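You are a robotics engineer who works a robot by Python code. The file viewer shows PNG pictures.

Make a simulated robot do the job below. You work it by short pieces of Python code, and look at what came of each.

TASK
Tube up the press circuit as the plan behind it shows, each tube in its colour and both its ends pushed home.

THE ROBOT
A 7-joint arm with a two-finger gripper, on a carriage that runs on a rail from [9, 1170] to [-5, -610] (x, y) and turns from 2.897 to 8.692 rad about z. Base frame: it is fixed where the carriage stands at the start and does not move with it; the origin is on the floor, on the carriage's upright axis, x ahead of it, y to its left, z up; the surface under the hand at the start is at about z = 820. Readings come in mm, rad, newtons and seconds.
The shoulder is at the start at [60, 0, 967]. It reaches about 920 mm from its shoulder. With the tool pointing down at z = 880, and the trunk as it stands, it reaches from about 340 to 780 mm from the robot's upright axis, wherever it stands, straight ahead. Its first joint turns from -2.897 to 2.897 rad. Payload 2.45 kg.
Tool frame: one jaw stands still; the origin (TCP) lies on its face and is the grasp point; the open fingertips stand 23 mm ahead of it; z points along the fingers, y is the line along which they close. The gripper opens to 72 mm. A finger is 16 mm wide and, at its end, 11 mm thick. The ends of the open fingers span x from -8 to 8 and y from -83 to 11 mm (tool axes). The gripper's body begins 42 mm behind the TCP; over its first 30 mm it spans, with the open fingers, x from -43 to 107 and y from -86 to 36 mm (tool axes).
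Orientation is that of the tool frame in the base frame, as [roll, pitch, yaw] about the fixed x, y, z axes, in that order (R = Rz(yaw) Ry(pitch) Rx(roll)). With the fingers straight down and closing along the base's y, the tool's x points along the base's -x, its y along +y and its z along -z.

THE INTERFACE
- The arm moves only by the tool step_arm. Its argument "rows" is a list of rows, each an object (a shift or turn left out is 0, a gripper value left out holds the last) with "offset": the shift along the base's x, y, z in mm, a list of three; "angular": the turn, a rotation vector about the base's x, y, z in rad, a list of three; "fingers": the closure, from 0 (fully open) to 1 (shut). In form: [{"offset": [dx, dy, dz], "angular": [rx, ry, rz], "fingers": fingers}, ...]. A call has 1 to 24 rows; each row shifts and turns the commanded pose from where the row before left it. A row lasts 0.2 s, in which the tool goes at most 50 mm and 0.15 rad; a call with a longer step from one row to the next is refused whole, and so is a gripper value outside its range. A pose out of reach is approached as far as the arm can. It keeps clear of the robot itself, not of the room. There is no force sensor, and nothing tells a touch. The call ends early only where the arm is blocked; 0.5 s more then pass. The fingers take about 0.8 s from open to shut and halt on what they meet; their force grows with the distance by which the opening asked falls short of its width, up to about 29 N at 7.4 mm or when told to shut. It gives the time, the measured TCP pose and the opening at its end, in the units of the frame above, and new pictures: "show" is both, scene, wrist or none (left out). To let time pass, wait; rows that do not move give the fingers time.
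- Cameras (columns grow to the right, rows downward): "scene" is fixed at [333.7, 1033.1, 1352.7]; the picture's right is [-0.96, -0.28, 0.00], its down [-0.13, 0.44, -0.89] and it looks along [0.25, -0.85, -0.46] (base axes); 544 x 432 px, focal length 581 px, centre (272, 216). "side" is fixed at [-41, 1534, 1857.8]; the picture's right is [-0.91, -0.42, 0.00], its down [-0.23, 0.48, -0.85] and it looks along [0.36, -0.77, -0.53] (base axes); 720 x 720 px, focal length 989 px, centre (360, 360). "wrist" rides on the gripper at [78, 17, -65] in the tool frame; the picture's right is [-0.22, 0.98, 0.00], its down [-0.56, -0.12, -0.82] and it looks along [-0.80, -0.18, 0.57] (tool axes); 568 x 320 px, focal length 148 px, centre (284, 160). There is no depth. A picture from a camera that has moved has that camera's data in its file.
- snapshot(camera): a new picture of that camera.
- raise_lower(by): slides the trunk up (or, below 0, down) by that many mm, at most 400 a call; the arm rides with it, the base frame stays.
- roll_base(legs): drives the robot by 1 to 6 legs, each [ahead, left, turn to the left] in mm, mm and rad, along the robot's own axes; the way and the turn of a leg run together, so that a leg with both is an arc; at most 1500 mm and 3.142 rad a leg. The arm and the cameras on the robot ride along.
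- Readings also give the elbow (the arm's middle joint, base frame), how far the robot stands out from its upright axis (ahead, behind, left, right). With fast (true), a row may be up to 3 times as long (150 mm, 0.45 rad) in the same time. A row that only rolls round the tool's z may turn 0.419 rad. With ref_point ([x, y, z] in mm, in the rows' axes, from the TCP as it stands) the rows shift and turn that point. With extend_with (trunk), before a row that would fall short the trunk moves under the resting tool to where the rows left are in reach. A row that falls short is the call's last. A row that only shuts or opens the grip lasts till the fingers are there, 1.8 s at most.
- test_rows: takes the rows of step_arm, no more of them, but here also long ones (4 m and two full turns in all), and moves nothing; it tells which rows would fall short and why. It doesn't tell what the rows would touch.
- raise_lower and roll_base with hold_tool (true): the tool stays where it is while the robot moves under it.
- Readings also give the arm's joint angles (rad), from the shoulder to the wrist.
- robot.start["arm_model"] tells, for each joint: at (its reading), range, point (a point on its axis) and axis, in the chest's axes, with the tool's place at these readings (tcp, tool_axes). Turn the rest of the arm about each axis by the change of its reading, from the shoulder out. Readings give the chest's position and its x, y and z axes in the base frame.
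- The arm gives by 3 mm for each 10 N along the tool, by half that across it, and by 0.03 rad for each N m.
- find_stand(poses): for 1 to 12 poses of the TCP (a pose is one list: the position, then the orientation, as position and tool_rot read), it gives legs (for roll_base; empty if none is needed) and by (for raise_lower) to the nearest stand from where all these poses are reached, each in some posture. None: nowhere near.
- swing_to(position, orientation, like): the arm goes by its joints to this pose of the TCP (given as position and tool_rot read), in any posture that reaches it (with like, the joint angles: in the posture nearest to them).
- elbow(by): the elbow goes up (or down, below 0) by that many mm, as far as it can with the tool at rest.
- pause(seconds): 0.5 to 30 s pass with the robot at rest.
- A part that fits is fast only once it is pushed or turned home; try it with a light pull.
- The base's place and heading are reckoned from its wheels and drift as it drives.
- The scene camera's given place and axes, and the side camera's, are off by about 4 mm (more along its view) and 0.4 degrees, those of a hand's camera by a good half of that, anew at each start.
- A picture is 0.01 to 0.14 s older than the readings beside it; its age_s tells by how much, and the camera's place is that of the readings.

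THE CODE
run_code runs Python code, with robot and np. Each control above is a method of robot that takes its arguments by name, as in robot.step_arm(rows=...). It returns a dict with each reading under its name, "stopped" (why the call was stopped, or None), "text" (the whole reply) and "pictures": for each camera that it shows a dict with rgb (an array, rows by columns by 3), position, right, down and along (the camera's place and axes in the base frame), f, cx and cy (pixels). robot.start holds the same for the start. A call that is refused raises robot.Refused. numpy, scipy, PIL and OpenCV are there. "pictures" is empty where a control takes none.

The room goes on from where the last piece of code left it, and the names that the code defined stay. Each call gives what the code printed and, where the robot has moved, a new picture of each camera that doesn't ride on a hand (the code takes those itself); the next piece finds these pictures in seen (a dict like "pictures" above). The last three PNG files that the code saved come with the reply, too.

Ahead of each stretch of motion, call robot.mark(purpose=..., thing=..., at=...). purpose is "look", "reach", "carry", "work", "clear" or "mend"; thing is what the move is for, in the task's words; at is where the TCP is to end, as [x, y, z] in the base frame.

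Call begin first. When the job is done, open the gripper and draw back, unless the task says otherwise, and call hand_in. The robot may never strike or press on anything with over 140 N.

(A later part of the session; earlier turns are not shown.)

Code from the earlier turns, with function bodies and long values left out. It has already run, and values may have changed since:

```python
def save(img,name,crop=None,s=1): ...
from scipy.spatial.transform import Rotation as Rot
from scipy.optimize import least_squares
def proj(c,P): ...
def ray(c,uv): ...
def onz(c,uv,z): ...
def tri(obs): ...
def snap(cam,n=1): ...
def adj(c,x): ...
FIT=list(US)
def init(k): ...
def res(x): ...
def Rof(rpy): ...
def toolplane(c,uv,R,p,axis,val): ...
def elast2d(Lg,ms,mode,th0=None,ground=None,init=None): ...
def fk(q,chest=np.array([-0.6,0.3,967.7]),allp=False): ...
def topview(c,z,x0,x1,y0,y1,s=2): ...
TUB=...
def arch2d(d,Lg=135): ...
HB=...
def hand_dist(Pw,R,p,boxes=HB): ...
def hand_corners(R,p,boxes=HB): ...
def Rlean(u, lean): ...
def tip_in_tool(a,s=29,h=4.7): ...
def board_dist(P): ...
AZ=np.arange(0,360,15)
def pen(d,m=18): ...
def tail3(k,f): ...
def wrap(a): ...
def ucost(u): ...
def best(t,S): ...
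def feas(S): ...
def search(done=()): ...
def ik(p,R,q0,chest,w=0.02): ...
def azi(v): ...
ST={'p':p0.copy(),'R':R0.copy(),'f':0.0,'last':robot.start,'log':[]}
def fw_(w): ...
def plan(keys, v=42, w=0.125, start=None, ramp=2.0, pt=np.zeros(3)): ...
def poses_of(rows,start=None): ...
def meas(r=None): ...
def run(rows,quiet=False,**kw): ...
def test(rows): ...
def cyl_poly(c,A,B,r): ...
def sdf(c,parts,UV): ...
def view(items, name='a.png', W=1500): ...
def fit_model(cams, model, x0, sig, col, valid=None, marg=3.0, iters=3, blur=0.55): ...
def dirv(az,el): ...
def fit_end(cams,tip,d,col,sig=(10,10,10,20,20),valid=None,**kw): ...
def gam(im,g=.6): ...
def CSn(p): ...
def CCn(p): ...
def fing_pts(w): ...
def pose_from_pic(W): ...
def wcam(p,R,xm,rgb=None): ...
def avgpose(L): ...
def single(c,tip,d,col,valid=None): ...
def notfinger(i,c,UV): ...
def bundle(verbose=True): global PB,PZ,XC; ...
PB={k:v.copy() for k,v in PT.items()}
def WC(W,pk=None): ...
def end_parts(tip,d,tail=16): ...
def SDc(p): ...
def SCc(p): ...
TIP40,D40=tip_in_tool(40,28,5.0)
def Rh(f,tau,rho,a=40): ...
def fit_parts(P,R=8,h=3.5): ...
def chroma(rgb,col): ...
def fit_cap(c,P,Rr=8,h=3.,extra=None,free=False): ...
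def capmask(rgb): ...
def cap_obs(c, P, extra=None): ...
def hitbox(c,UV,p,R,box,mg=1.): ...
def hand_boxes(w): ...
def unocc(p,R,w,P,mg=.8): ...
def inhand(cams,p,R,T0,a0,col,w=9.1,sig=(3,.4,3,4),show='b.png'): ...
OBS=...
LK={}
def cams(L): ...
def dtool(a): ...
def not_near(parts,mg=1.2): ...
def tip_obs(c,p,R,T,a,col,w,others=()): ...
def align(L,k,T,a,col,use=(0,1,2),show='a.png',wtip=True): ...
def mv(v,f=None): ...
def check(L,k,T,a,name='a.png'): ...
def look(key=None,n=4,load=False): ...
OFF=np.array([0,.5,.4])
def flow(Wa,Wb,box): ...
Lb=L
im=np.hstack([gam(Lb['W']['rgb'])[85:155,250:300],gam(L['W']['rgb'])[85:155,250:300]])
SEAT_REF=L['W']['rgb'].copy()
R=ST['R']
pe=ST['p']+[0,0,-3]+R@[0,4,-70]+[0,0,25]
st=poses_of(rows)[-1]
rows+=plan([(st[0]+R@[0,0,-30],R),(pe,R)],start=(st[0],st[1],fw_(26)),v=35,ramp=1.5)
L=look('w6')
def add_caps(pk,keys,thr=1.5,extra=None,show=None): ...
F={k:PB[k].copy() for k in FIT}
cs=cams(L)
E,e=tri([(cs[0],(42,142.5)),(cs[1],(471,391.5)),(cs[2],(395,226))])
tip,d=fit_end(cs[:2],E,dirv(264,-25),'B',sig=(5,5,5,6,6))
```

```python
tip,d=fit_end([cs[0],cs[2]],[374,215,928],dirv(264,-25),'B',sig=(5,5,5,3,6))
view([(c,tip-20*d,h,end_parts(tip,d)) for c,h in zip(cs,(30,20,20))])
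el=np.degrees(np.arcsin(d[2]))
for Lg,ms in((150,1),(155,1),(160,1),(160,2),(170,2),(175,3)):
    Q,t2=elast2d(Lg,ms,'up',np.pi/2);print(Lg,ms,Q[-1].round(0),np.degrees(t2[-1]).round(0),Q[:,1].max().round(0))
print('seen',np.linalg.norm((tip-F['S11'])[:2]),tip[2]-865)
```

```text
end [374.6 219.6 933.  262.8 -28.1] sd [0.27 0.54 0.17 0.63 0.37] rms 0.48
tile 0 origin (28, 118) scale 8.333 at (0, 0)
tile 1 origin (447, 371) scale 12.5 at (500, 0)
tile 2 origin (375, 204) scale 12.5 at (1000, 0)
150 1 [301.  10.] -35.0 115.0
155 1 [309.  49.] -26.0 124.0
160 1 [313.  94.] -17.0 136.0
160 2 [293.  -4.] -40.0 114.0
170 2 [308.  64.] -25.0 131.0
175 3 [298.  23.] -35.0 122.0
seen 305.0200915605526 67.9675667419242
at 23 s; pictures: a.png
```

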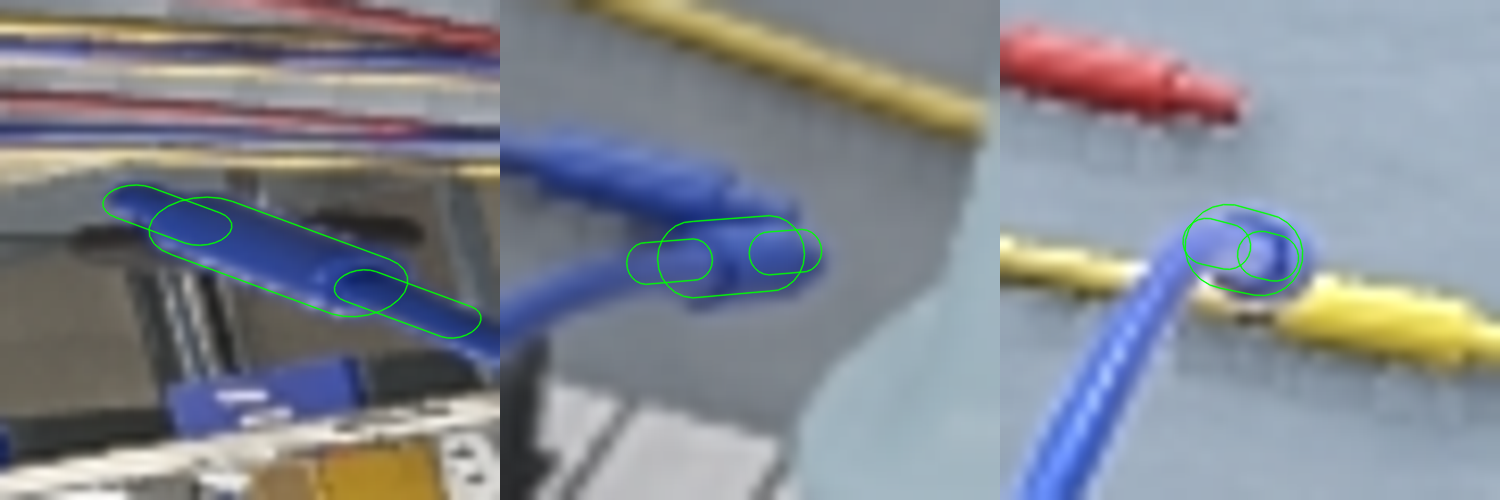

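```python
TAIL=elast2d(170,2,'up',np.pi/2)[0]
def tail_to(k,tip):
    e=tip-F[k];r=np.linalg.norm(e[:2]);az=np.r_[e[:2]/r,0];s=np.linspace(0,1,len(TAIL))**2
    P=F[k]-[0,0,10.5]+np.outer(TAIL[:,0],az)+np.outer(TAIL[:,1],[0,0,1]);return dense(P+np.outer(s,tip-P[-1]))
def dense(P,ds=6):
    s=np.r_[0,np.cumsum(np.linalg.norm(np.diff(P,axis=0),axis=1))];t=np.arange(0,s[-1],ds);return np.c_[[np.interp(t,s,P[:,i]) for i in range(3)]].T
OB={}
def clear(rows,ob=None,start=None,w=26):
    ob=OB if ob is None else ob;ps=[start or (ST['p'],ST['R'])]+poses_of(rows,start);out={}
    pp=[]
    for (a,Ra),(b,Rb) in zip(ps[:-1],ps[1:]):
        rv=Rot.from_matrix(Rb@Ra.T).as_rotvec()
        for s in(.33,.67,1):pp.append((a+(b-a)*s,Rot.from_rotvec(rv*s).as_matrix()@Ra))
    bx=hand_boxes(w)
    for k,P in ob.items():
        d=[hand_dist(P,R,p,bx).min()-3 for p,R in pp];out[k]=(round(min(d)),int(np.argmin(d))//3)
    C=[hand_corners(R,p,bx) for p,R in pp]
    out['board']=round(min(board_dist(c).min() for c in C));out['zmin']=round(min(c[:,2].min() for c in C))
    print(len(rows),'rows; clearance',out)
def grasp_R(d,rho,a=40): return Rh(azi(d)-180,90+np.degrees(np.arcsin(d[2])),rho,a)
TAIR,_=tip_in_tool(40,27.5,8.0);N40=np.array([np.cos(np.radians(40)),0,-np.sin(np.radians(40))])
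OB['t1']=tail_to('S11',tip)
Rg=grasp_R(d,-55);print(Rg@D40,d,Rg[:,2])
pre=tip+Rg@(N40*32+[0,6,0])
rows=plan([((335,400,985),Rh(83,22,-70)),(pre,Rg)],pt=TAIR);clear(rows)
if 'every' in test(rows):
    robot.mark(purpose='reach',thing='free end of the blue tube',at=list(map(float,tip-Rg@TAIR)))
    r=run(rows);L=look('w7');cs=cams(L);save(L['W']['rgb'],'w.png',s=2)
    view([(c,tip-20*d,h,end_parts(tip,d)) for c,h in zip(cs,(35,20,20))])
```

```text
[-0.11084173 -0.87540554 -0.47050957] [-0.11084173 -0.87540554 -0.47050957] [ 0.45925094 -0.56464368 -0.68575949]
12 rows; clearance {'t1': (23, 11), 'board': 364, 'zmin': 941}
test: every row is in reach
t 25.7 pos [335.2 251.9 967.5] err [-0.1 -0.3  0.9] [-0.002 -0.     0.002] w 25.8 q [-0.42  0.5   0.84  2.15 -1.54  1.75  0.51] stop None
pic pose err [-0.8 -0.7 -1. ]
tile 0 origin (241, 94) scale 7.143 at (0, 0)
tile 1 origin (447, 371) scale 12.5 at (500, 0)
tile 2 origin (375, 204) scale 12.5 at (1000, 0)
at 26 s; pictures: scene, side, w.png, a.png
```

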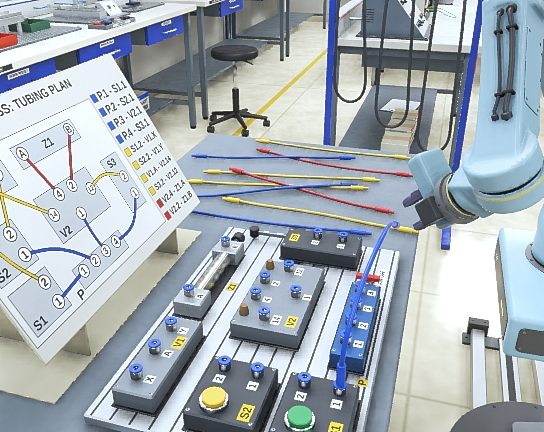

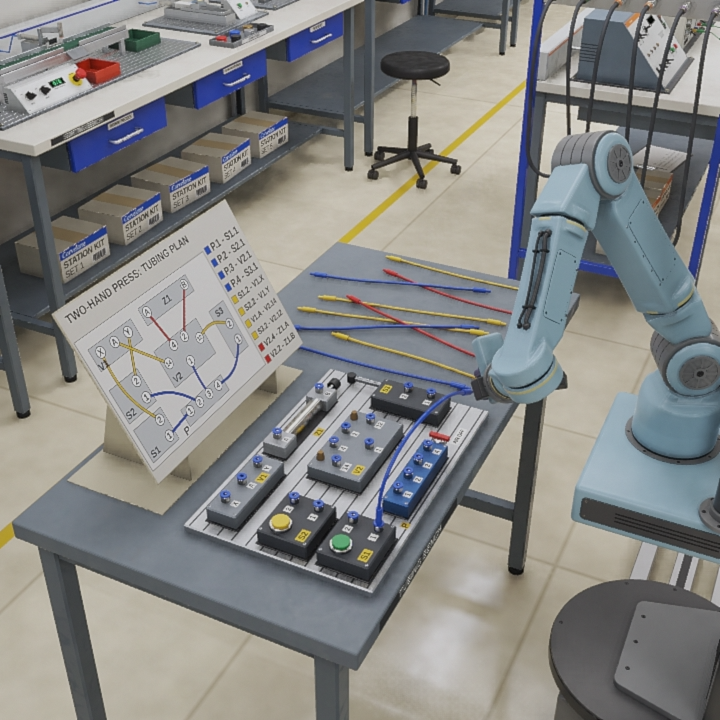

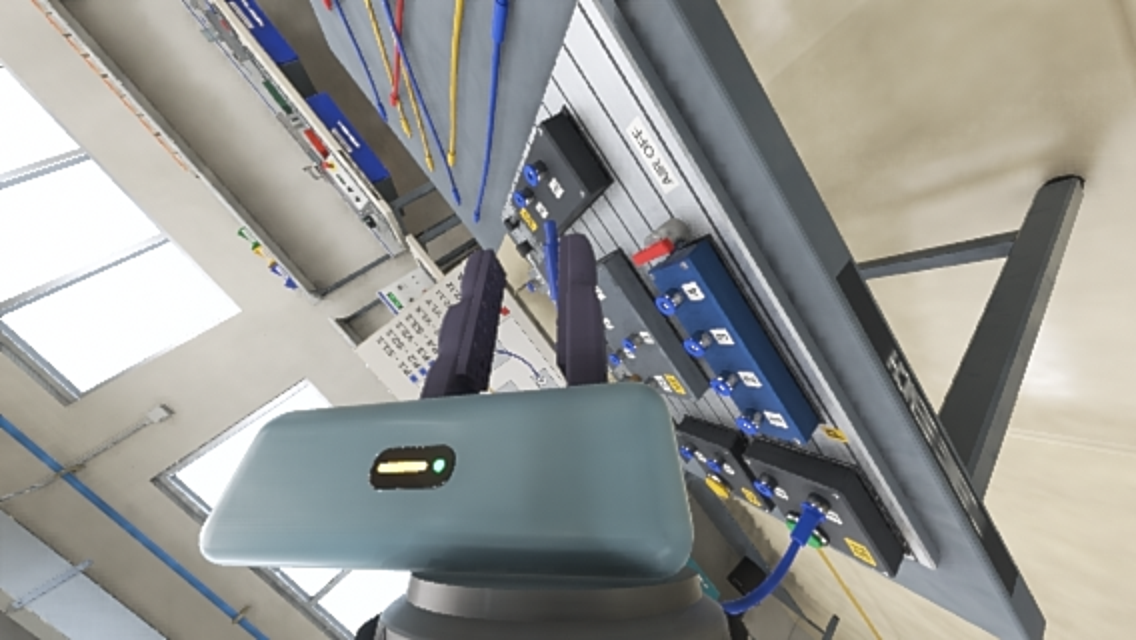

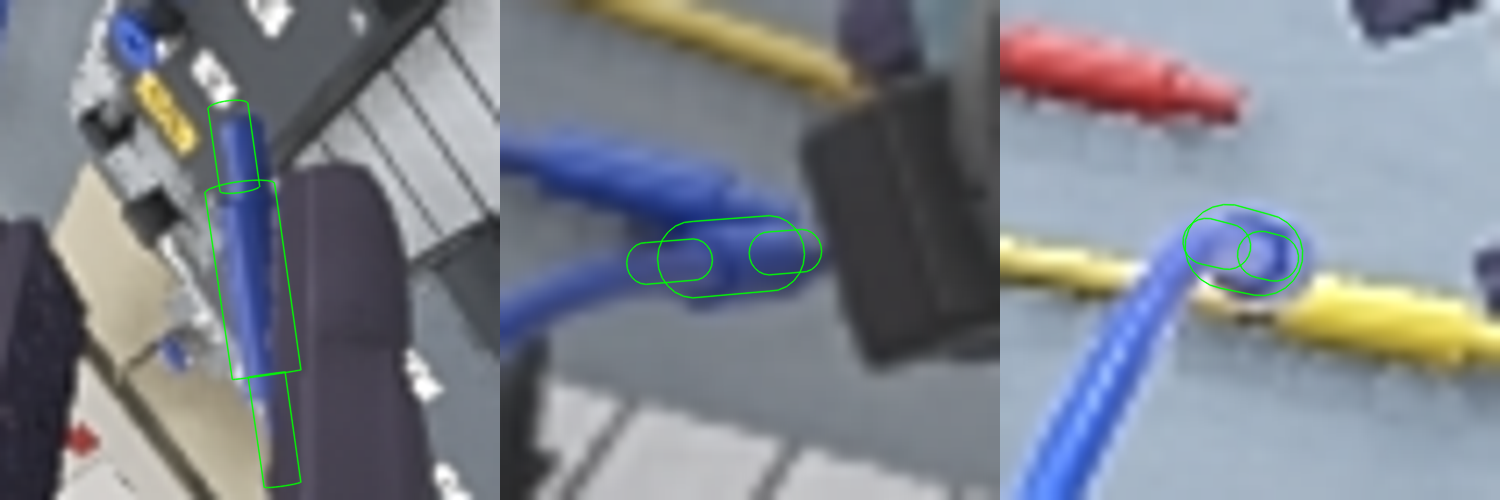

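```python
def fit_free(Ls,tip,d,col,sig=(4,4,4,4,5),show='a.png'):
    # Ls: list of (look, camera index)
    cc=[cams(L)[i] for L,i in Ls];ocs=[unocc(*L['pose'],L['w'],tip-20*d) for L,i in Ls]
    tip,d=fit_end(cc,tip,d,col,sig=sig,valid=lambda i,c,UV:ocs[i](i,c,UV))
    if show:view([(c,tip-20*d,33 if c['f']<200 else 20,end_parts(tip,d)) for c in cc],show)
    return tip,d
tip,d=fit_free([(LK['w7'],0),(LK['w6'],0),(LK['w7'],2)],tip+[0,2,-1],d,'B')
Rg=grasp_R(d,-55)
rows=plan([(tip+Rg@(N40*12+[0,5,0]),Rg),(tip+Rg@[0,2,0],Rg)],pt=TAIR,v=14,ramp=1)
rows+=[mv(Rg@[0,-1,0],fw_(14)),mv([0,0,0],1)]
r=run(rows);L=look('w8');p,R=L['pose']
IH=inhand(cams(L)[:1],p,R,TAIR+[0,.45,0],40,'B',show='b.png')
```

```text
end [373.7 222.3 933.4 263.3 -27.9] sd [0.14 0.15 0.09 0.43 0.23] rms 0.52
tile 0 origin (244, 98) scale 7.576 at (0, 0)
tile 1 origin (25, 115) scale 7.576 at (500, 0)
tile 2 origin (376, 205) scale 12.5 at (1000, 0)
t 27.8 pos [364.3 257.3 954.9] err [ 0.5 -0.5  0.6] [ 0.002 -0.001 -0.001] w 8.7 q [-0.42  0.55  0.79  2.1  -1.59  1.73  0.49] stop None
pic pose err [-0.5  0.5 -1.3]
in hand [14.2  -4.77 39.65 35.29] sd [0.84 0.34 1.35 1.96] rms 0.34
tile 0 origin (246, 93) scale 12.5 at (0, 0)
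at 28 s; pictures: scene, side, a.png, b.png
```

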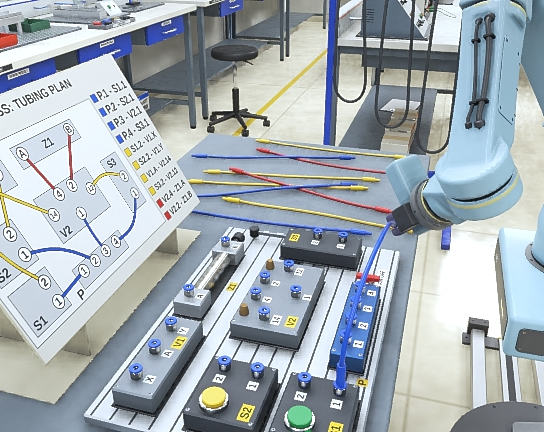

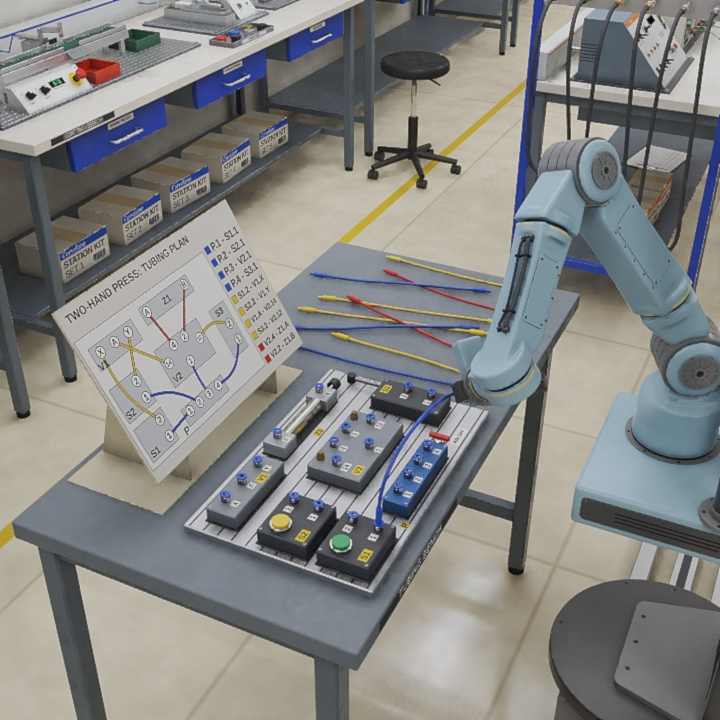

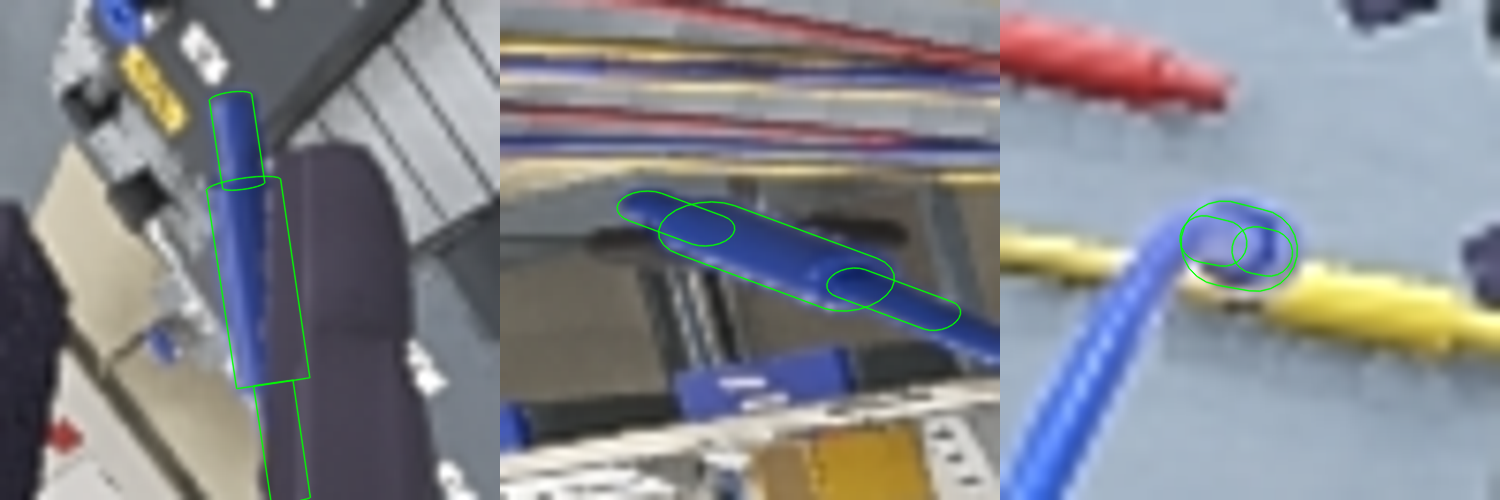

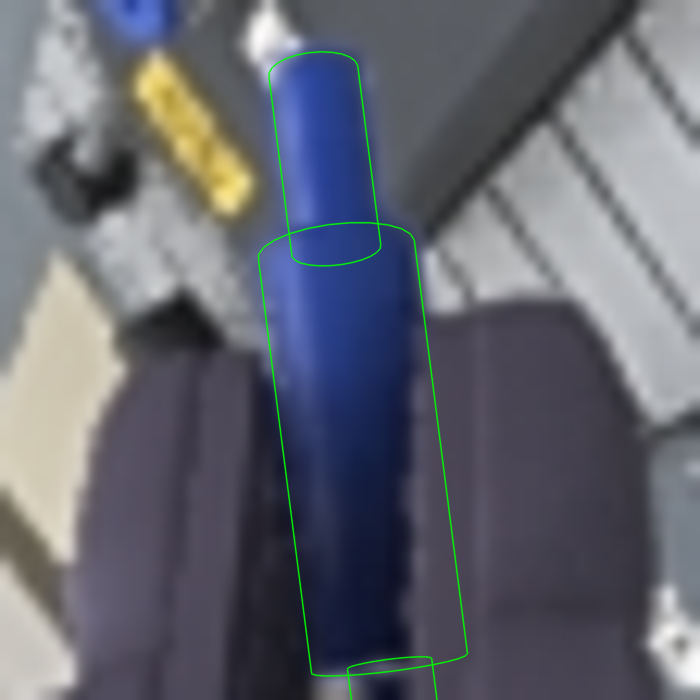

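```python
Ri=Rlean(205,40)
rows=plan([((392,320,958),Rh(86,28,-58)),(F['P1']+[-2,-12,62],Ri)],pt=TAIR);clear(rows,{})
if 'every' in test(rows):
    robot.mark(purpose='carry',thing='blue tube, second end to P.1',at=list(map(float,F['P1']-[0,0,10.5]-Ri@TAIR)))
    r=run(rows);L=look('w9');p,R=L['pose']
    IH=inhand(cams(L),p,R,TAIR+[0,.6,0],40,'B',show='b.png');print(TAIR)
```

```text
11 rows; clearance {'board': 305, 'zmin': 930}
test: every row is in reach
t 30.4 pos [397.9 419.  979.7] err [-0.5  0.9  2.1] [-0.004 -0.003 -0.   ] w 8.7 q [-0.25  0.6   1.04  2.   -1.84  1.02  1.52] stop None
pic pose err [-1.1  2.7  0.6]
in hand [14.17 -4.58 39.36 35.29] sd [0.14 0.06 0.14 1.12] rms 0.82
tile 0 origin (246, 93) scale 8.929 at (0, 0)
tile 1 origin (382, 418) scale 11.364 at (500, 0)
tile 2 origin (326, 248) scale 8.929 at (1000, 0)
[15.80501481 -5.         38.92392131]
at 30 s; pictures: scene, side, b.png
```

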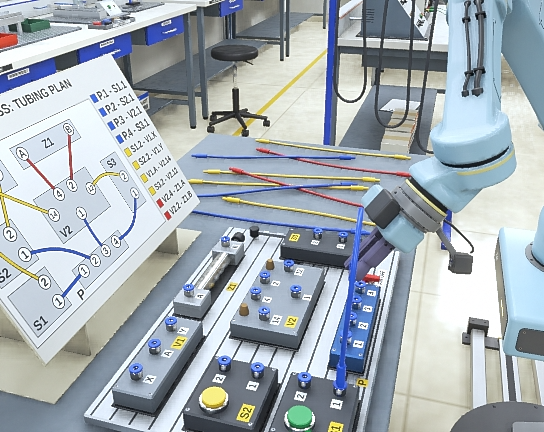

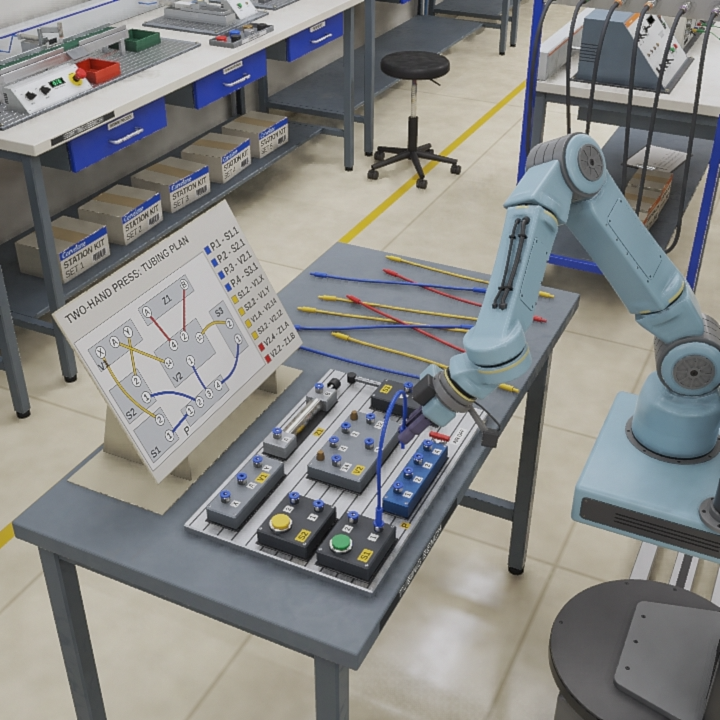

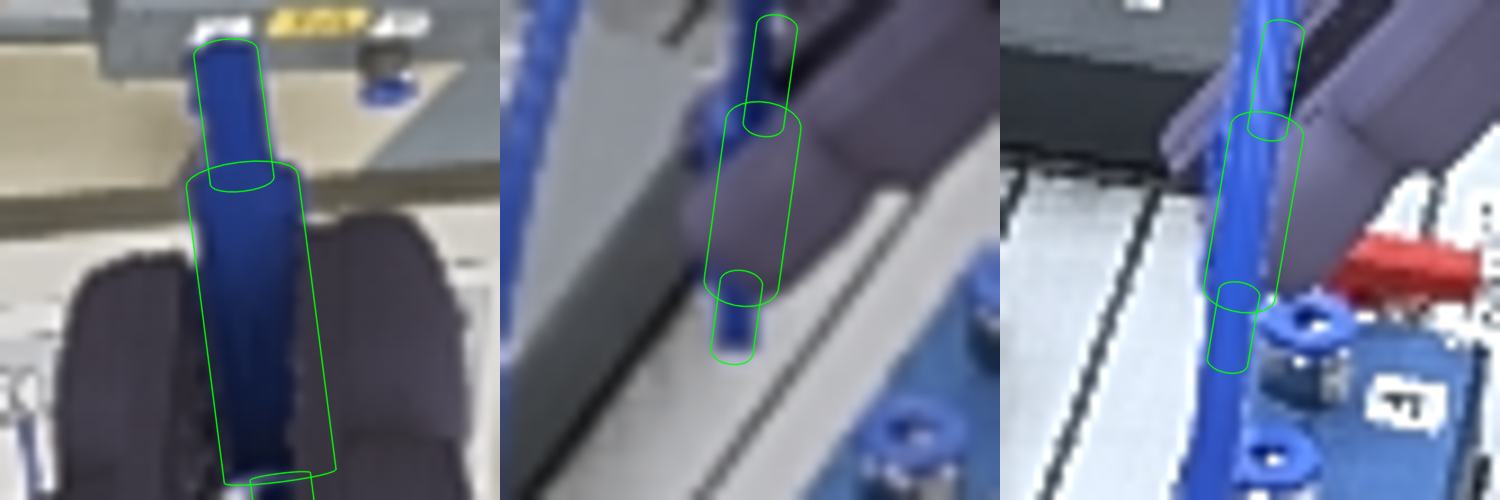

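```python
cs=cams(L)
IH=inhand([cs[1]],p,R,TAIR+[0,.6,0],40,'B',sig=(3,.3,3,3),show='a.png')
def inhand2(L,T0,a0,col,use=(1,2),sa=2.,show='b.png'):
    p,R=L['pose'];cs=cams(L);w=L['w'];T0=np.array(T0,float);T0[1]=-w/2-.05
    uvw,x,sd_,rms=tip_obs(cs[0],p,R,T0,a0,col,w);print('wrist tip px',uvw.round(2),x.round(2),round(rms,2))
    # along-axis place from the wrist view
    dd=dtool(a0);nn=np.array([dd[2],0,-dd[0]])
    s=least_squares(lambda v:np.r_[(proj(cs[0],p+R@(T0+v[0]*dd+v[1]*nn))[0]-uvw)/.25,v[1]/1.5],[0,0]);T1=T0+s.x[0]*dd+s.x[1]*nn;print('wrist only: along, depth',s.x.round(2),T1.round(2))
    out=[]
    for i in use:
        def tw(x):return p+R@(T1+x[0]*nn+x[2]*dd),R@dtool(a0+x[1])
        oc=unocc(p,R,w,p+R@(T1-20*dd))
        x,sd_,rms=fit_model([cs[i]],lambda x,j:end_parts(*tw(x)),[0,0,0],(3,4,1.2),col,oc);print('cam',i,'depth, angle, along',x.round(2),sd_.round(2),round(rms,2));out.append((cs[i],tw(x)[0]-18*tw(x)[1],22 if i==1 else 28,end_parts(*tw(x))))
    if show:view([(cs[0],p+R@(T1-18*dd),28,end_parts(p+R@T1,R@dd))]+out,show)
    return T1,nn
T1,nn=inhand2(L,TAIR,40,'B',use=(1,))
```

```text
in hand [12.93 -4.42 37.81 39.98] sd [0.43 0.3  0.52 0.73] rms 0.76
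tile 0 origin (381, 417) scale 15.909 at (0, 0)
wrist tip px [271.07  98.72] [0.15 1.06] 0.34
wrist only: along, depth [-1.04  0.02] [15.15 -4.4  38.11]
cam 1 depth, angle, along [-1.39 -0.53 -1.58] [0.25 0.59 0.52] 0.53
tile 0 origin (246, 94) scale 12.5 at (0, 0)
tile 1 origin (381, 417) scale 15.909 at (700, 0)
at 30 s; pictures: a.png, b.png
```

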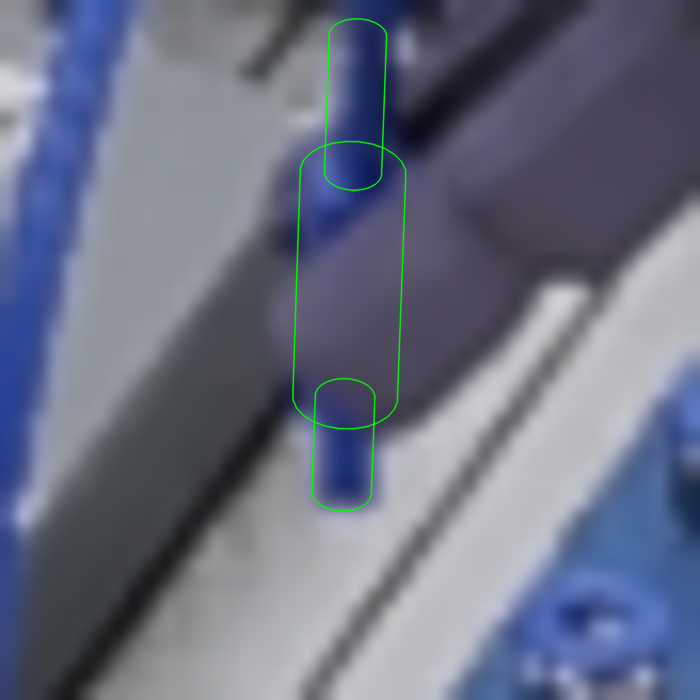

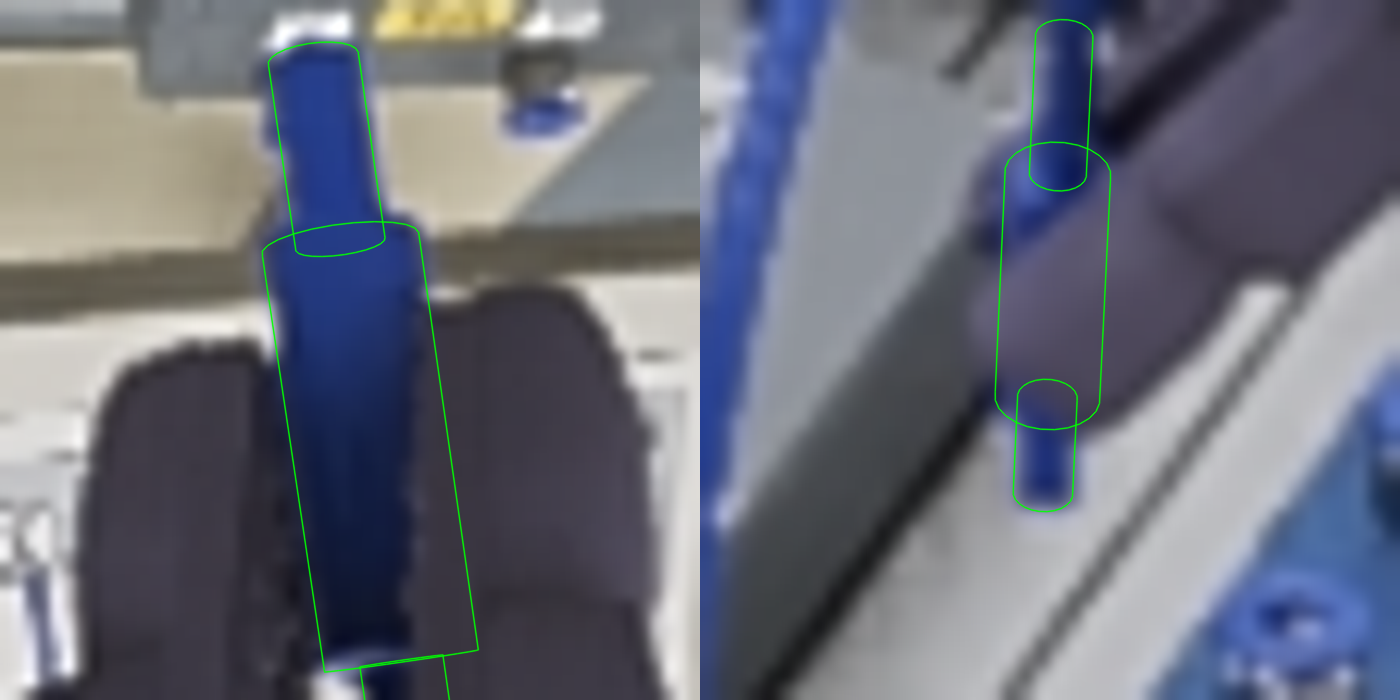

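```python
T=T1-1.0*nn;A_=39.7;Ri=Rlean(205,A_)
rows=plan([(F['P1']+[0,0,13]-OFF,Ri)],pt=T,v=22,ramp=1)
r=run(rows);L=look('w10')
D,out=align(L,'P1',T,A_,'B',use=(0,1))
```

```text
t 31.6 pos [399.4 429.6 926.6] err [-0.5  0.9 -0.6] [-0.004 -0.005 -0.001] w 8.7 q [-0.32  0.71  0.98  2.02 -2.01  1.06  1.66] stop None
pic pose err [-0.2  1.  -0.4]
cam 0 cap shift [ 0.54 -0.17] 0.9 tip shift [-0.08 -0.32] [0.06 0.11] 0.42
cam 1 cap shift [ 3.1  -1.64] 1.5 tip shift [3.91 0.64] [0.25 0.71] 1.5
correction [0.54 0.64 0.14] sd [0.36 0.21 0.32] tip->hole [  0.66   0.44 -12.3 ]
tile 0 origin (240, 63) scale 11.667 at (0, 0)
tile 1 origin (378, 461) scale 17.5 at (700, 0)
at 32 s; pictures: scene, side, a.png
```

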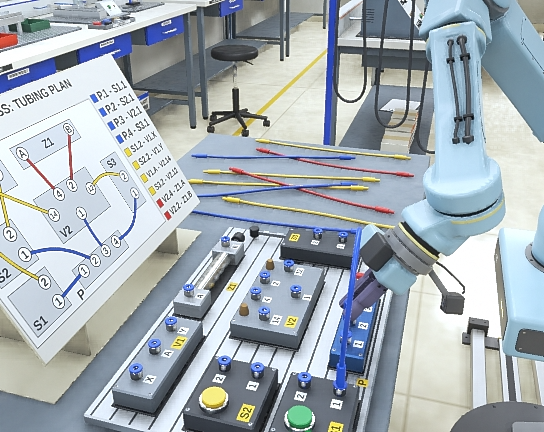

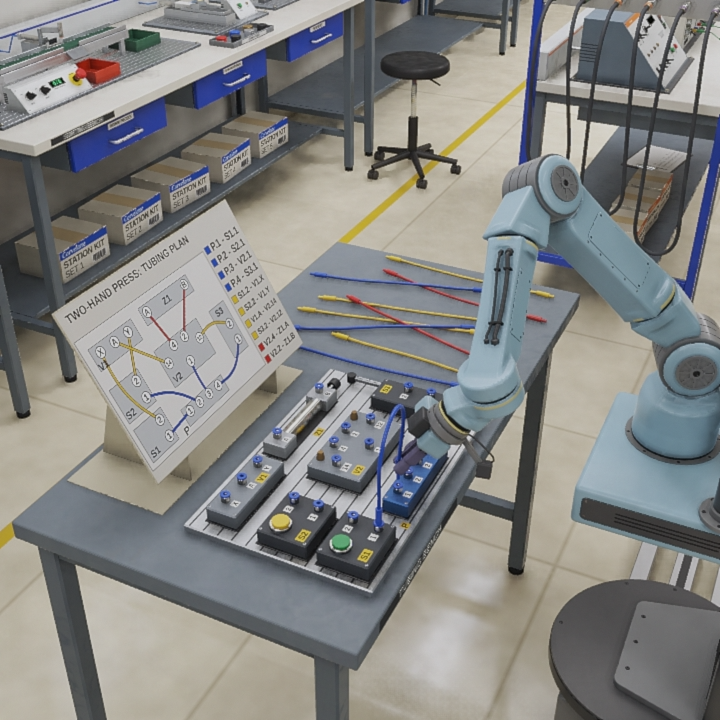

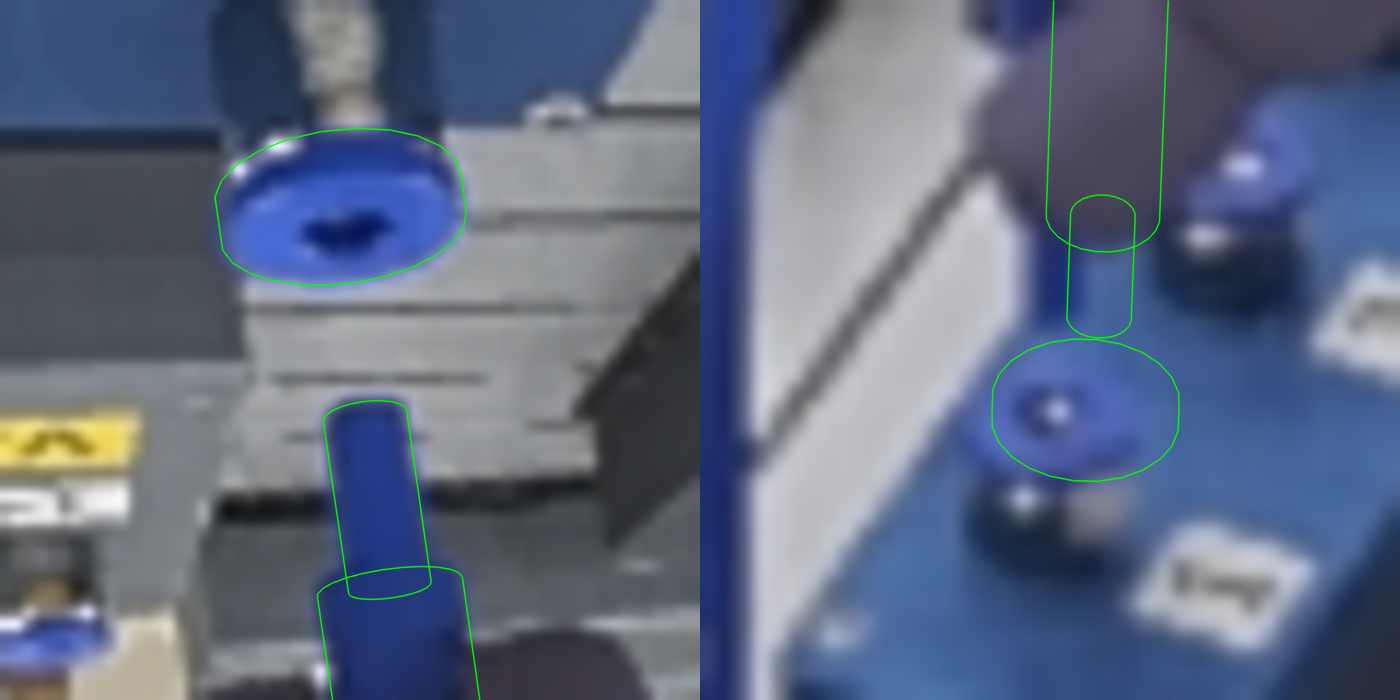

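```python
def gap_px(L):
    return flow({'rgb':SEAT_REF},L['W'],(262,100,285,112))
def push(k,dxy,dz,T,name,deep=21.):
    # dz: height of the tip over the collar
    z0=ST['p'][2]-dz+OFF[2]
    robot.mark(purpose='work',thing='push '+name+' home',at=list(map(float,ST['p']+[dxy[0],dxy[1],-dz-10.4])))
    run([mv([dxy[0],dxy[1],-(dz-5)*.55]),mv([0,0,-(dz-5)*.45]),mv([0,0,-3.5]),mv([0,0,-2.5]),mv([0,0,-3]),mv([0,0,-3])])
    W=snap('wrist');dep=z0-(meas()[0][2]+pose_from_pic(W)[0][2])/2;print('depth after 7 mm:',round(dep,1))
    if dep<1.8:raise RuntimeError('did not enter')
    r=robot.step_arm(rows=[mv([0,0,-(deep-7)/4])]*4);ST['last']=r;ST['p']=ST['p']-[0,0,deep-7]
    Wa=snap('wrist',3);d1=z0-(meas()[0][2]+pose_from_pic(Wa)[0][2])/2;print('pressed: depth',round(d1,1),'give',round(deep-d1,1),r['stopped'])
    if r['stopped']:print(r['text']);raise RuntimeError('stopped')
    back=deep-max(d1,10.)
    run([mv([0,0,back/2]),mv([0,0,back/2]),mv([0,0,3.2])])
    Wb=snap('wrist',3);d2=z0-(meas()[0][2]+pose_from_pic(Wb)[0][2])/2
    print('pulled: depth',round(d2,1),'collar moved px',flow(Wa,Wb,(258,88,286,108)),'sleeve moved px',flow(Wa,Wb,(270,135,284,152)))
    im=np.hstack([gam(x)[85:155,250:300] for x in(SEAT_REF,Wa['rgb'],Wb['rgb'])]);save(im,'b.png',s=8)
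    return d1,d2
p,R=L['pose'];D0=F['P1']-(p+R@T);print(D0)
push('P1',D0[:2]+[-.25,.55],-D[2],T,'blue tube into P.1')
```

```text
[  0.11436049  -0.20529077 -12.43871876]
t 33.0 pos [399.9 428.9 911.5] err [ 0.1 -0.1  3.6] [ 0.002 -0.004  0.003] w 8.7 q [-0.34  0.74  0.96  2.03 -2.06  1.06  1.7 ] stop None
depth after 7 mm: 4.4
pressed: depth 10.3 give 10.7 None
t 34.9 pos [399.7 429.5 905.4] err [-0.1  0.5 -2.4] [-0.004  0.009  0.002] w 8.7 q [-0.34  0.75  0.95  2.03 -2.05  1.05  1.7 ] stop None
pulled: depth 10.6 collar moved px (array([-0.07, -0.15]), 0.892) sleeve moved px (array([0.36, 0.01]), 0.986)
at 35 s; pictures: scene, side, b.png
```

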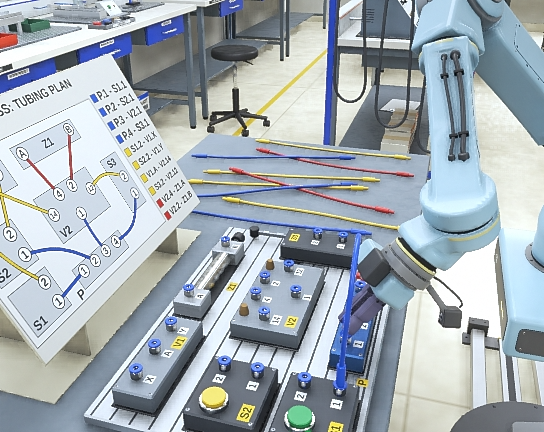

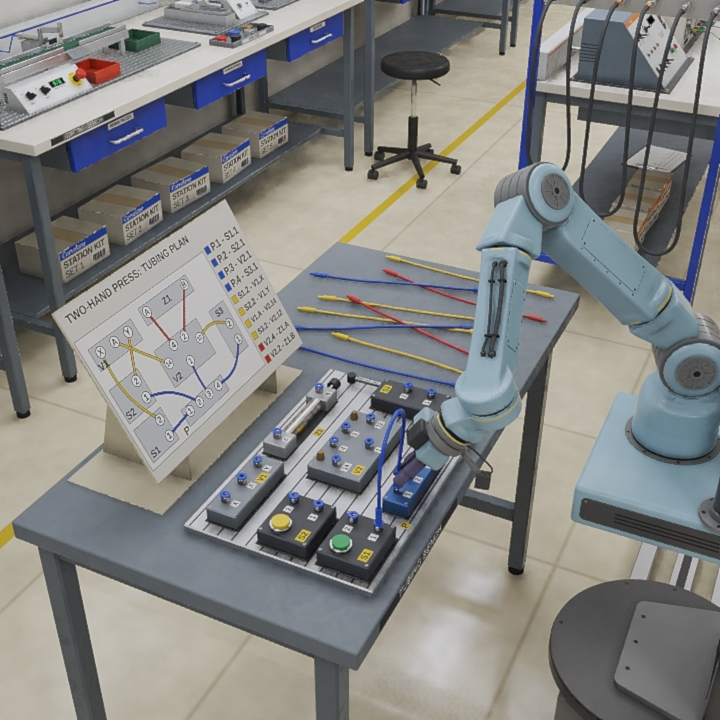

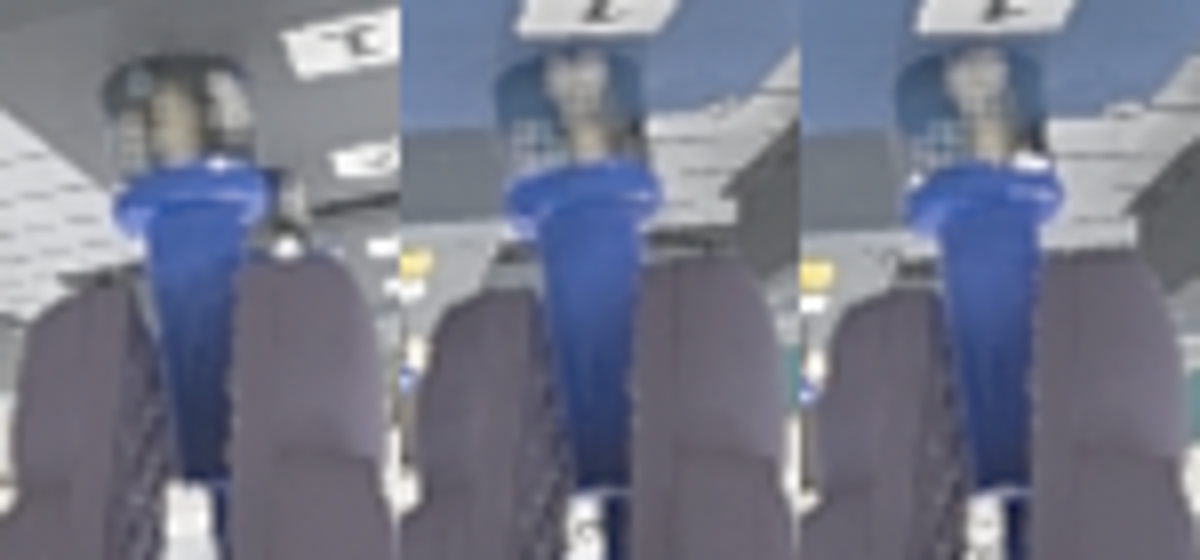

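```python
def arch3(a,b):
    g=F[b]-F[a];g[2]=0;d=np.linalg.norm(g);p=arch2d(d,165);p=np.r_[[[0,-26]],p*[1,1.02],[[d,-26]]]
    return dense(F[a]+np.outer(p[:,0],g/d)+np.outer(p[:,1]+27,[0,0,1]),10)
ARCH={t:arch3(*TUB[t][:2]) for t in TUB}
def tail3(k,f):
    e=dirv(f,0);return dense(F[k]-[0,0,10.5]+np.outer(TAIL[:,0],e)+np.outer(TAIL[:,1],[0,0,1]),10)
RHO=np.arange(-90,91,15)
def reach(p,R):
    w=p-181.6*R[:,2];o=[]
    for by in(0,220):
        v=w-[0,by,967];h=np.hypot(v[0],v[1]);dist=np.hypot(h-60,v[2])
        if dist>722 or dist<300:o.append(False);continue
        pit=np.arccos(np.clip((dist**2+329**2-408**2)/(2*dist*329),-1,1))-np.arctan2(v[2],h-60)
        fa=np.r_[v[:2]/h*np.cos(pit),-np.sin(pit)];o.append(fa@R[:,2]>np.cos(np.radians(108)))
    return 0 if o[0] else 1 if o[1] else 8
cI={};cT={};bI={};bT={};cG={};bG={}
for k in F:
    cI[k]=np.zeros((24,11));cT[k]=np.zeros((24,11));bI[k]=np.zeros(24);bT[k]=np.zeros(24);cG[k]=np.zeros((24,13,11));bG[k]=np.zeros((24,13))
    for i,u in enumerate(AZ):
        R=Rlean(u,40);p=F[k]-[0,0,10.5]-R@TIP40
        bI[k][i]=3*pen(board_dist(hand_corners(R,p)).min(),25)+reach(p,R)
        T_=tail3(k,u);bT[k][i]=3*pen(board_dist(T_).min(),25)+(30 if T_[-1,0]<320 else 0)
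        for t in TUB:
            cI[k][i,t]=pen(min(hand_dist(ARCH[t],R,p+[0,0,dz]).min() for dz in(0,40,100)),22)
            cT[k][i,t]=2*pen(np.linalg.norm(ARCH[t][:,None,:2]-T_[None,:,:2],axis=2).min(),28)
        for j,rho in enumerate(RHO):
            R2=grasp_R(dirv(u,-27),rho);p2=T_[-1]-R2@TAIR;C=hand_corners(R2,p2)
            bG[k][i,j]=3*pen(board_dist(C).min(),30)+pen(C[:,2].min()-878,20)+reach(p2,R2)+(abs(rho)/90)**4*.5
            for t in TUB:cG[k][i,j,t]=pen(min(hand_dist(ARCH[t],R2,p2+R2@N40*dz).min() for dz in(0,50)),30)
def in_tri(P,A,B,C):
    s=[(b[0]-a[0])*(P[:,1]-a[1])-(b[1]-a[1])*(P[:,0]-a[0]) for a,b in((A,B),(B,C),(C,A))];s=np.array(s);return (s>0).all(0)|(s<0).all(0)
cS={}
for t in TUB:
    for k1,k2 in(TUB[t][:2],TUB[t][1::-1]):
        cS[k1]=np.array([[0]+[0 if (s==t) else (1.5 if {s,t}=={6,7} else 5)*in_tri(ARCH[s],F[k1],F[k1]+305*dirv(f,0),F[k2]).any() for s in range(1,11)] for f in AZ],float)
def ucost(u): return (abs(wrap(u-215))/90)**2*.7
def best(t,S,allo=False):
    out=[]
    for k1,k2 in(TUB[t][:2],TUB[t][1::-1]):
        g=azi(F[k2]-F[k1]);phi=wrap(g-AZ)
        c1=cI[k1][:,S].sum(1)+bI[k1]+ucost(AZ);ct=cT[k1][:,S].sum(1)+bT[k1]+cS[k1][:,S].sum(1)+(abs(phi)/120)**2
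        c2=cI[k2][:,S].sum(1)+bI[k2]+ucost(AZ)+np.maximum(0,85-abs(wrap(AZ-g-180)))**2/60
        cg=cG[k1][:,:,S].sum(2)+bG[k1];UG=AZ[:,None]+RHO[None,:]
        sep=abs(wrap(AZ[:,None]-AZ[None,:]))
        A=c1[:,None,None]+np.where(sep<90,99,np.where(sep<100,.3,0))[:,:,None]+abs(wrap(AZ[:,None,None]-UG[None]))/150
        tw=abs(wrap(AZ[None,None,:]-UG[:,:,None])-2*phi[:,None,None])
        B=c2[None,None,:]+abs(wrap(AZ[None,None,:]-UG[:,:,None]))/150+(tw/150)**2
        tot=A.min(0)+ct[:,None]+cg+B.min(2);i,j=np.unravel_index(tot.argmin(),tot.shape)
        out.append((round(tot[i,j],2),t,k1,int(AZ[A[:,i,j].argmin()]),int(AZ[i]),int(RHO[j]),k2,int(AZ[B[i,j].argmin()])))
    return out if allo else min(out)
def feas(S):
    nb=sum(TUB[t][2]=='B' for t in S);ny=sum(TUB[t][2]=='Y' for t in S);nr=sum(TUB[t][2]=='R' for t in S)
    return nb>=(0,2,3)[nr] and not(ny==4 and nr==0)
c,path=search((1,));print(c)
for b in path:print(b,TUB[b[1]][2],tail3(b[2],b[4])[-1].round(0))
```

```text
28.21
(np.float64(1.19), 7, 'V1A', 165, 255, -30, 'V214', 225) Y [566. 228. 934.]
(np.float64(4.45), 6, 'S22', 135, 240, -30, 'V1Y', 270) Y [394. 255. 929.]
(np.float64(3.24), 2, 'S21', 90, 240, -30, 'P2', 210) B [351. 256. 929.]
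(np.float64(2.73), 9, 'V24', 210, 300, -60, 'ZA', 270) R [705. 111. 934.]
(np.float64(0.8), 3, 'P3', 240, 345, -75, 'V21', 270) B [702. 274. 934.]
(np.float64(1.8), 10, 'ZB', 270, 165, 75, 'V22', 240) R [362. 316. 933.]
(np.float64(0.8), 8, 'V212', 195, 285, -60, 'S32', 225) Y [609. -14. 930.]
(np.float64(0.52), 4, 'P4', 180, 285, -60, 'S31', 225) B [492.  14. 929.]
(np.float64(12.68), 5, 'S12', 120, 30, 75, 'V1X', 105) Y [706. 673. 934.]
at 35 s; pictures: none, as the robot has not moved
```

```python
ownA={};ownT=np.zeros(24)
BX=HB[2:]
for t in TUB:
    for k in TUB[t][:2]:
        ownA[k]=np.zeros(24)
        for i,u in enumerate(AZ):
            R=Rlean(u,40);p=F[k]-[0,0,10.5]-R@TAIR;dd=hand_dist(ARCH[t],R,p,BX).min()-3;ownA[k][i]=max(0,5-dd)**2/8
            R=Rlean(u,40);p=F[k]-[0,0,10.5]-R@TIP40
            bI[k][i]=3*pen(board_dist(hand_corners(R,p)).min(),20)+reach(p,R)
R=Rlean(180,40);p=F['P1']-[0,0,10.5]-R@TIP40
dT=np.array([hand_dist(tail3('P1',180+a),R,p,BX).min()-3 for a in AZ]);print(dict(zip(AZ.tolist(),dT.round(0).tolist())));ownT=np.maximum(0,10-dT)**2/6
def best(t,S,allo=False):
    out=[]
    for k1,k2 in(TUB[t][:2],TUB[t][1::-1]):
        g=azi(F[k2]-F[k1]);phi=wrap(g-AZ)
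        c1=cI[k1][:,S].sum(1)+bI[k1]+ucost(AZ);ct=cT[k1][:,S].sum(1)+bT[k1]+cS[k1][:,S].sum(1)+(abs(phi)/120)**2
        c2=cI[k2][:,S].sum(1)+bI[k2]+ucost(AZ)+ownA[k2]
        cg=cG[k1][:,:,S].sum(2)+bG[k1];UG=AZ[:,None]+RHO[None,:]
        sep=((AZ[None,:]-AZ[:,None])%360)//15
        A=c1[:,None,None]+ownT[sep][:,:,None]+abs(wrap(AZ[:,None,None]-UG[None]))/150
        tw=abs(wrap(AZ[None,None,:]-UG[:,:,None])-2*phi[:,None,None])
        B=c2[None,None,:]+abs(wrap(AZ[None,None,:]-UG[:,:,None]))/150+(tw/150)**2
        tot=A.min(0)+ct[:,None]+cg+B.min(2);i,j=np.unravel_index(tot.argmin(),tot.shape)
        out.append((float(round(tot[i,j],2)),t,k1,int(AZ[A[:,i,j].argmin()]),int(AZ[i]),int(RHO[j]),k2,int(AZ[B[i,j].argmin()])))
    return out if allo else min(out)
c,path=search((1,));print(c)
for b in path:print(b,TUB[b[1]][2],tail3(b[2],b[4])[-1].round(0))
for order in([5,7,6,2,9,3,10,8,4],[5,6,7,2,9,3,10,8,4],[7,5,6,2,9,3,10,8,4],[5,2,6,7,9,3,10,8,4],[7,6,5,2,9,3,10,8,4],[6,7,5,2,9,3,10,8,4]):
    S=[1];print(order)
    for t in order[:5]:print('   ',best(t,S,True));S.append(t)
```

```text
{0: -24.0, 15: -18.0, 30: -6.0, 45: 4.0, 60: 10.0, 75: 13.0, 90: 17.0, 105: 20.0, 120: 24.0, 135: 26.0, 150: 28.0, 165: 29.0, 180: 30.0, 195: 29.0, 210: 28.0, 225: 26.0, 240: 22.0, 255: 18.0, 270: 13.0, 285: 7.0, 300: 2.0, 315: -2.0, 330: -13.0, 345: -22.0}
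18.34
(0.52, 7, 'V1A', 180, 240, -15, 'V214', 225) Y [490. 250. 930.]
(4.17, 6, 'S22', 150, 240, -30, 'V1Y', 270) Y [394. 255. 929.]
(3.24, 2, 'S21', 90, 240, -30, 'P2', 210) B [351. 256. 929.]
(1.5, 9, 'V24', 240, 300, -60, 'ZA', 255) R [705. 111. 934.]
(0.71, 3, 'P3', 255, 330, -75, 'V21', 255) B [680. 197. 929.]
(0.32, 10, 'V22', 240, 300, -60, 'ZB', 240) R [709.  59. 930.]
(0.17, 8, 'V212', 210, 270, -60, 'S32', 210) Y [529. -15. 934.]
(0.16, 4, 'P4', 225, 285, -60, 'S31', 225) B [492.  14. 929.]
(7.55, 5, 'V1X', 105, 165, -30, 'S12', 90) Y [355. 643. 934.]
[5, 7, 6, 2, 9, 3, 10, 8, 4]
    [(3.02, 5, 'S12', 315, 45, -60, 'V1X', 270), (2.32, 5, 'V1X', 225, 135, 60, 'S12', 315)]
    [(1.08, 7, 'V1A', 225, 285, -45, 'V214', 225), (2.77, 7, 'V214', 225, 300, -75, 'V1A', 285)]
    [(22.52, 6, 'S22', 105, 240, -30, 'V1Y', 270), (16.62, 6, 'V1Y', 300, 225, 60, 'S22', 240)]
    [(17.96, 2, 'P2', 240, 300, 0, 'S21', 105), (24.38, 2, 'S21', 105, 240, -30, 'P2', 210)]
    [(1.5, 9, 'V24', 240, 300, -60, 'ZA', 255), (1.82, 9, 'ZA', 210, 270, -30, 'V24', 225)]
[5, 6, 7, 2, 9, 3, 10, 8, 4]
    [(3.02, 5, 'S12', 315, 45, -60, 'V1X', 270), (2.32, 5, 'V1X', 225, 135, 60, 'S12', 315)]
    [(4.23, 6, 'S22', 240, 300, -60, 'V1Y', 240), (3.25, 6, 'V1Y', 285, 210, 75, 'S22', 270)]
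    [(29.25, 7, 'V1A', 225, 45, 30, 'V214', 240), (27.21, 7, 'V214', 225, 300, -75, 'V1A', 300)]
    [(17.96, 2, 'P2', 240, 300, 0, 'S21', 105), (24.38, 2, 'S21', 105, 240, -30, 'P2', 210)]
    [(1.5, 9, 'V24', 240, 300, -60, 'ZA', 255), (1.82, 9, 'ZA', 210, 270, -30, 'V24', 225)]
[7, 5, 6, 2, 9, 3, 10, 8, 4]
    [(0.52, 7, 'V1A', 180, 240, -15, 'V214', 225), (1.67, 7, 'V214', 225, 75, 60, 'V1A', 165)]
    [(7.69, 5, 'S12', 30, 90, 60, 'V1X', 120), (6.63, 5, 'V1X', 165, 225, 15, 'S12', 90)]
    [(22.52, 6, 'S22', 105, 240, -30, 'V1Y', 270), (16.62, 6, 'V1Y', 300, 225, 60, 'S22', 240)]
    [(17.96, 2, 'P2', 240, 300, 0, 'S21', 105), (24.38, 2, 'S21', 105, 240, -30, 'P2', 210)]
    [(1.5, 9, 'V24', 240, 300, -60, 'ZA', 255), (1.82, 9, 'ZA', 210, 270, -30, 'V24', 225)]
[5, 2, 6, 7, 9, 3, 10, 8, 4]
    [(3.02, 5, 'S12', 315, 45, -60, 'V1X', 270), (2.32, 5, 'V1X', 225, 135, 60, 'S12', 315)]
    [(4.71, 2, 'P2', 255, 15, -75, 'S21', 300), (19.89, 2, 'S21', 315, 240, 15, 'P2', 255)]
    [(10.83, 6, 'S22', 315, 240, -15, 'V1Y', 255), (3.94, 6, 'V1Y', 285, 210, 75, 'S22', 270)]
    [(29.25, 7, 'V1A', 225, 45, 30, 'V214', 240), (27.23, 7, 'V214', 240, 300, -60, 'V1A', 300)]
    [(1.5, 9, 'V24', 240, 300, -60, 'ZA', 255), (1.82, 9, 'ZA', 210, 270, -30, 'V24', 225)]
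[7, 6, 5, 2, 9, 3, 10, 8, 4]
    [(0.52, 7, 'V1A', 180, 240, -15, 'V214', 225), (1.67, 7, 'V214', 225, 75, 60, 'V1A', 165)]
    [(4.17, 6, 'S22', 150, 240, -30, 'V1Y', 270), (6.97, 6, 'V1Y', 270, 60, 75, 'S22', 150)]
    [(7.93, 5, 'S12', 45, 105, 45, 'V1X', 120), (7.55, 5, 'V1X', 105, 165, -30, 'S12', 90)]
    [(17.96, 2, 'P2', 240, 300, 0, 'S21', 105), (24.38, 2, 'S21', 105, 240, -30, 'P2', 210)]
    [(1.5, 9, 'V24', 240, 300, -60, 'ZA', 255), (1.82, 9, 'ZA', 210, 270, -30, 'V24', 225)]
[6, 7, 5, 2, 9, 3, 10, 8, 4]
    [(1.35, 6, 'S22', 150, 300, -75, 'V1Y', 225), (0.94, 6, 'V1Y', 225, 135, 15, 'S22', 150)]
    [(12.38, 7, 'V1A', 105, 165, -45, 'V214', 225), (8.79, 7, 'V214', 225, 105, 30, 'V1A', 105)]
    [(7.93, 5, 'S12', 45, 105, 45, 'V1X', 120), (7.55, 5, 'V1X', 105, 165, -30, 'S12', 90)]
    [(17.96, 2, 'P2', 240, 300, 0, 'S21', 105), (24.38, 2, 'S21', 105, 240, -30, 'P2', 210)]
    [(1.5, 9, 'V24', 240, 300, -60, 'ZA', 255), (1.82, 9, 'ZA', 210, 270, -30, 'V24', 225)]
at 35 s; pictures: none, as the robot has not moved
```

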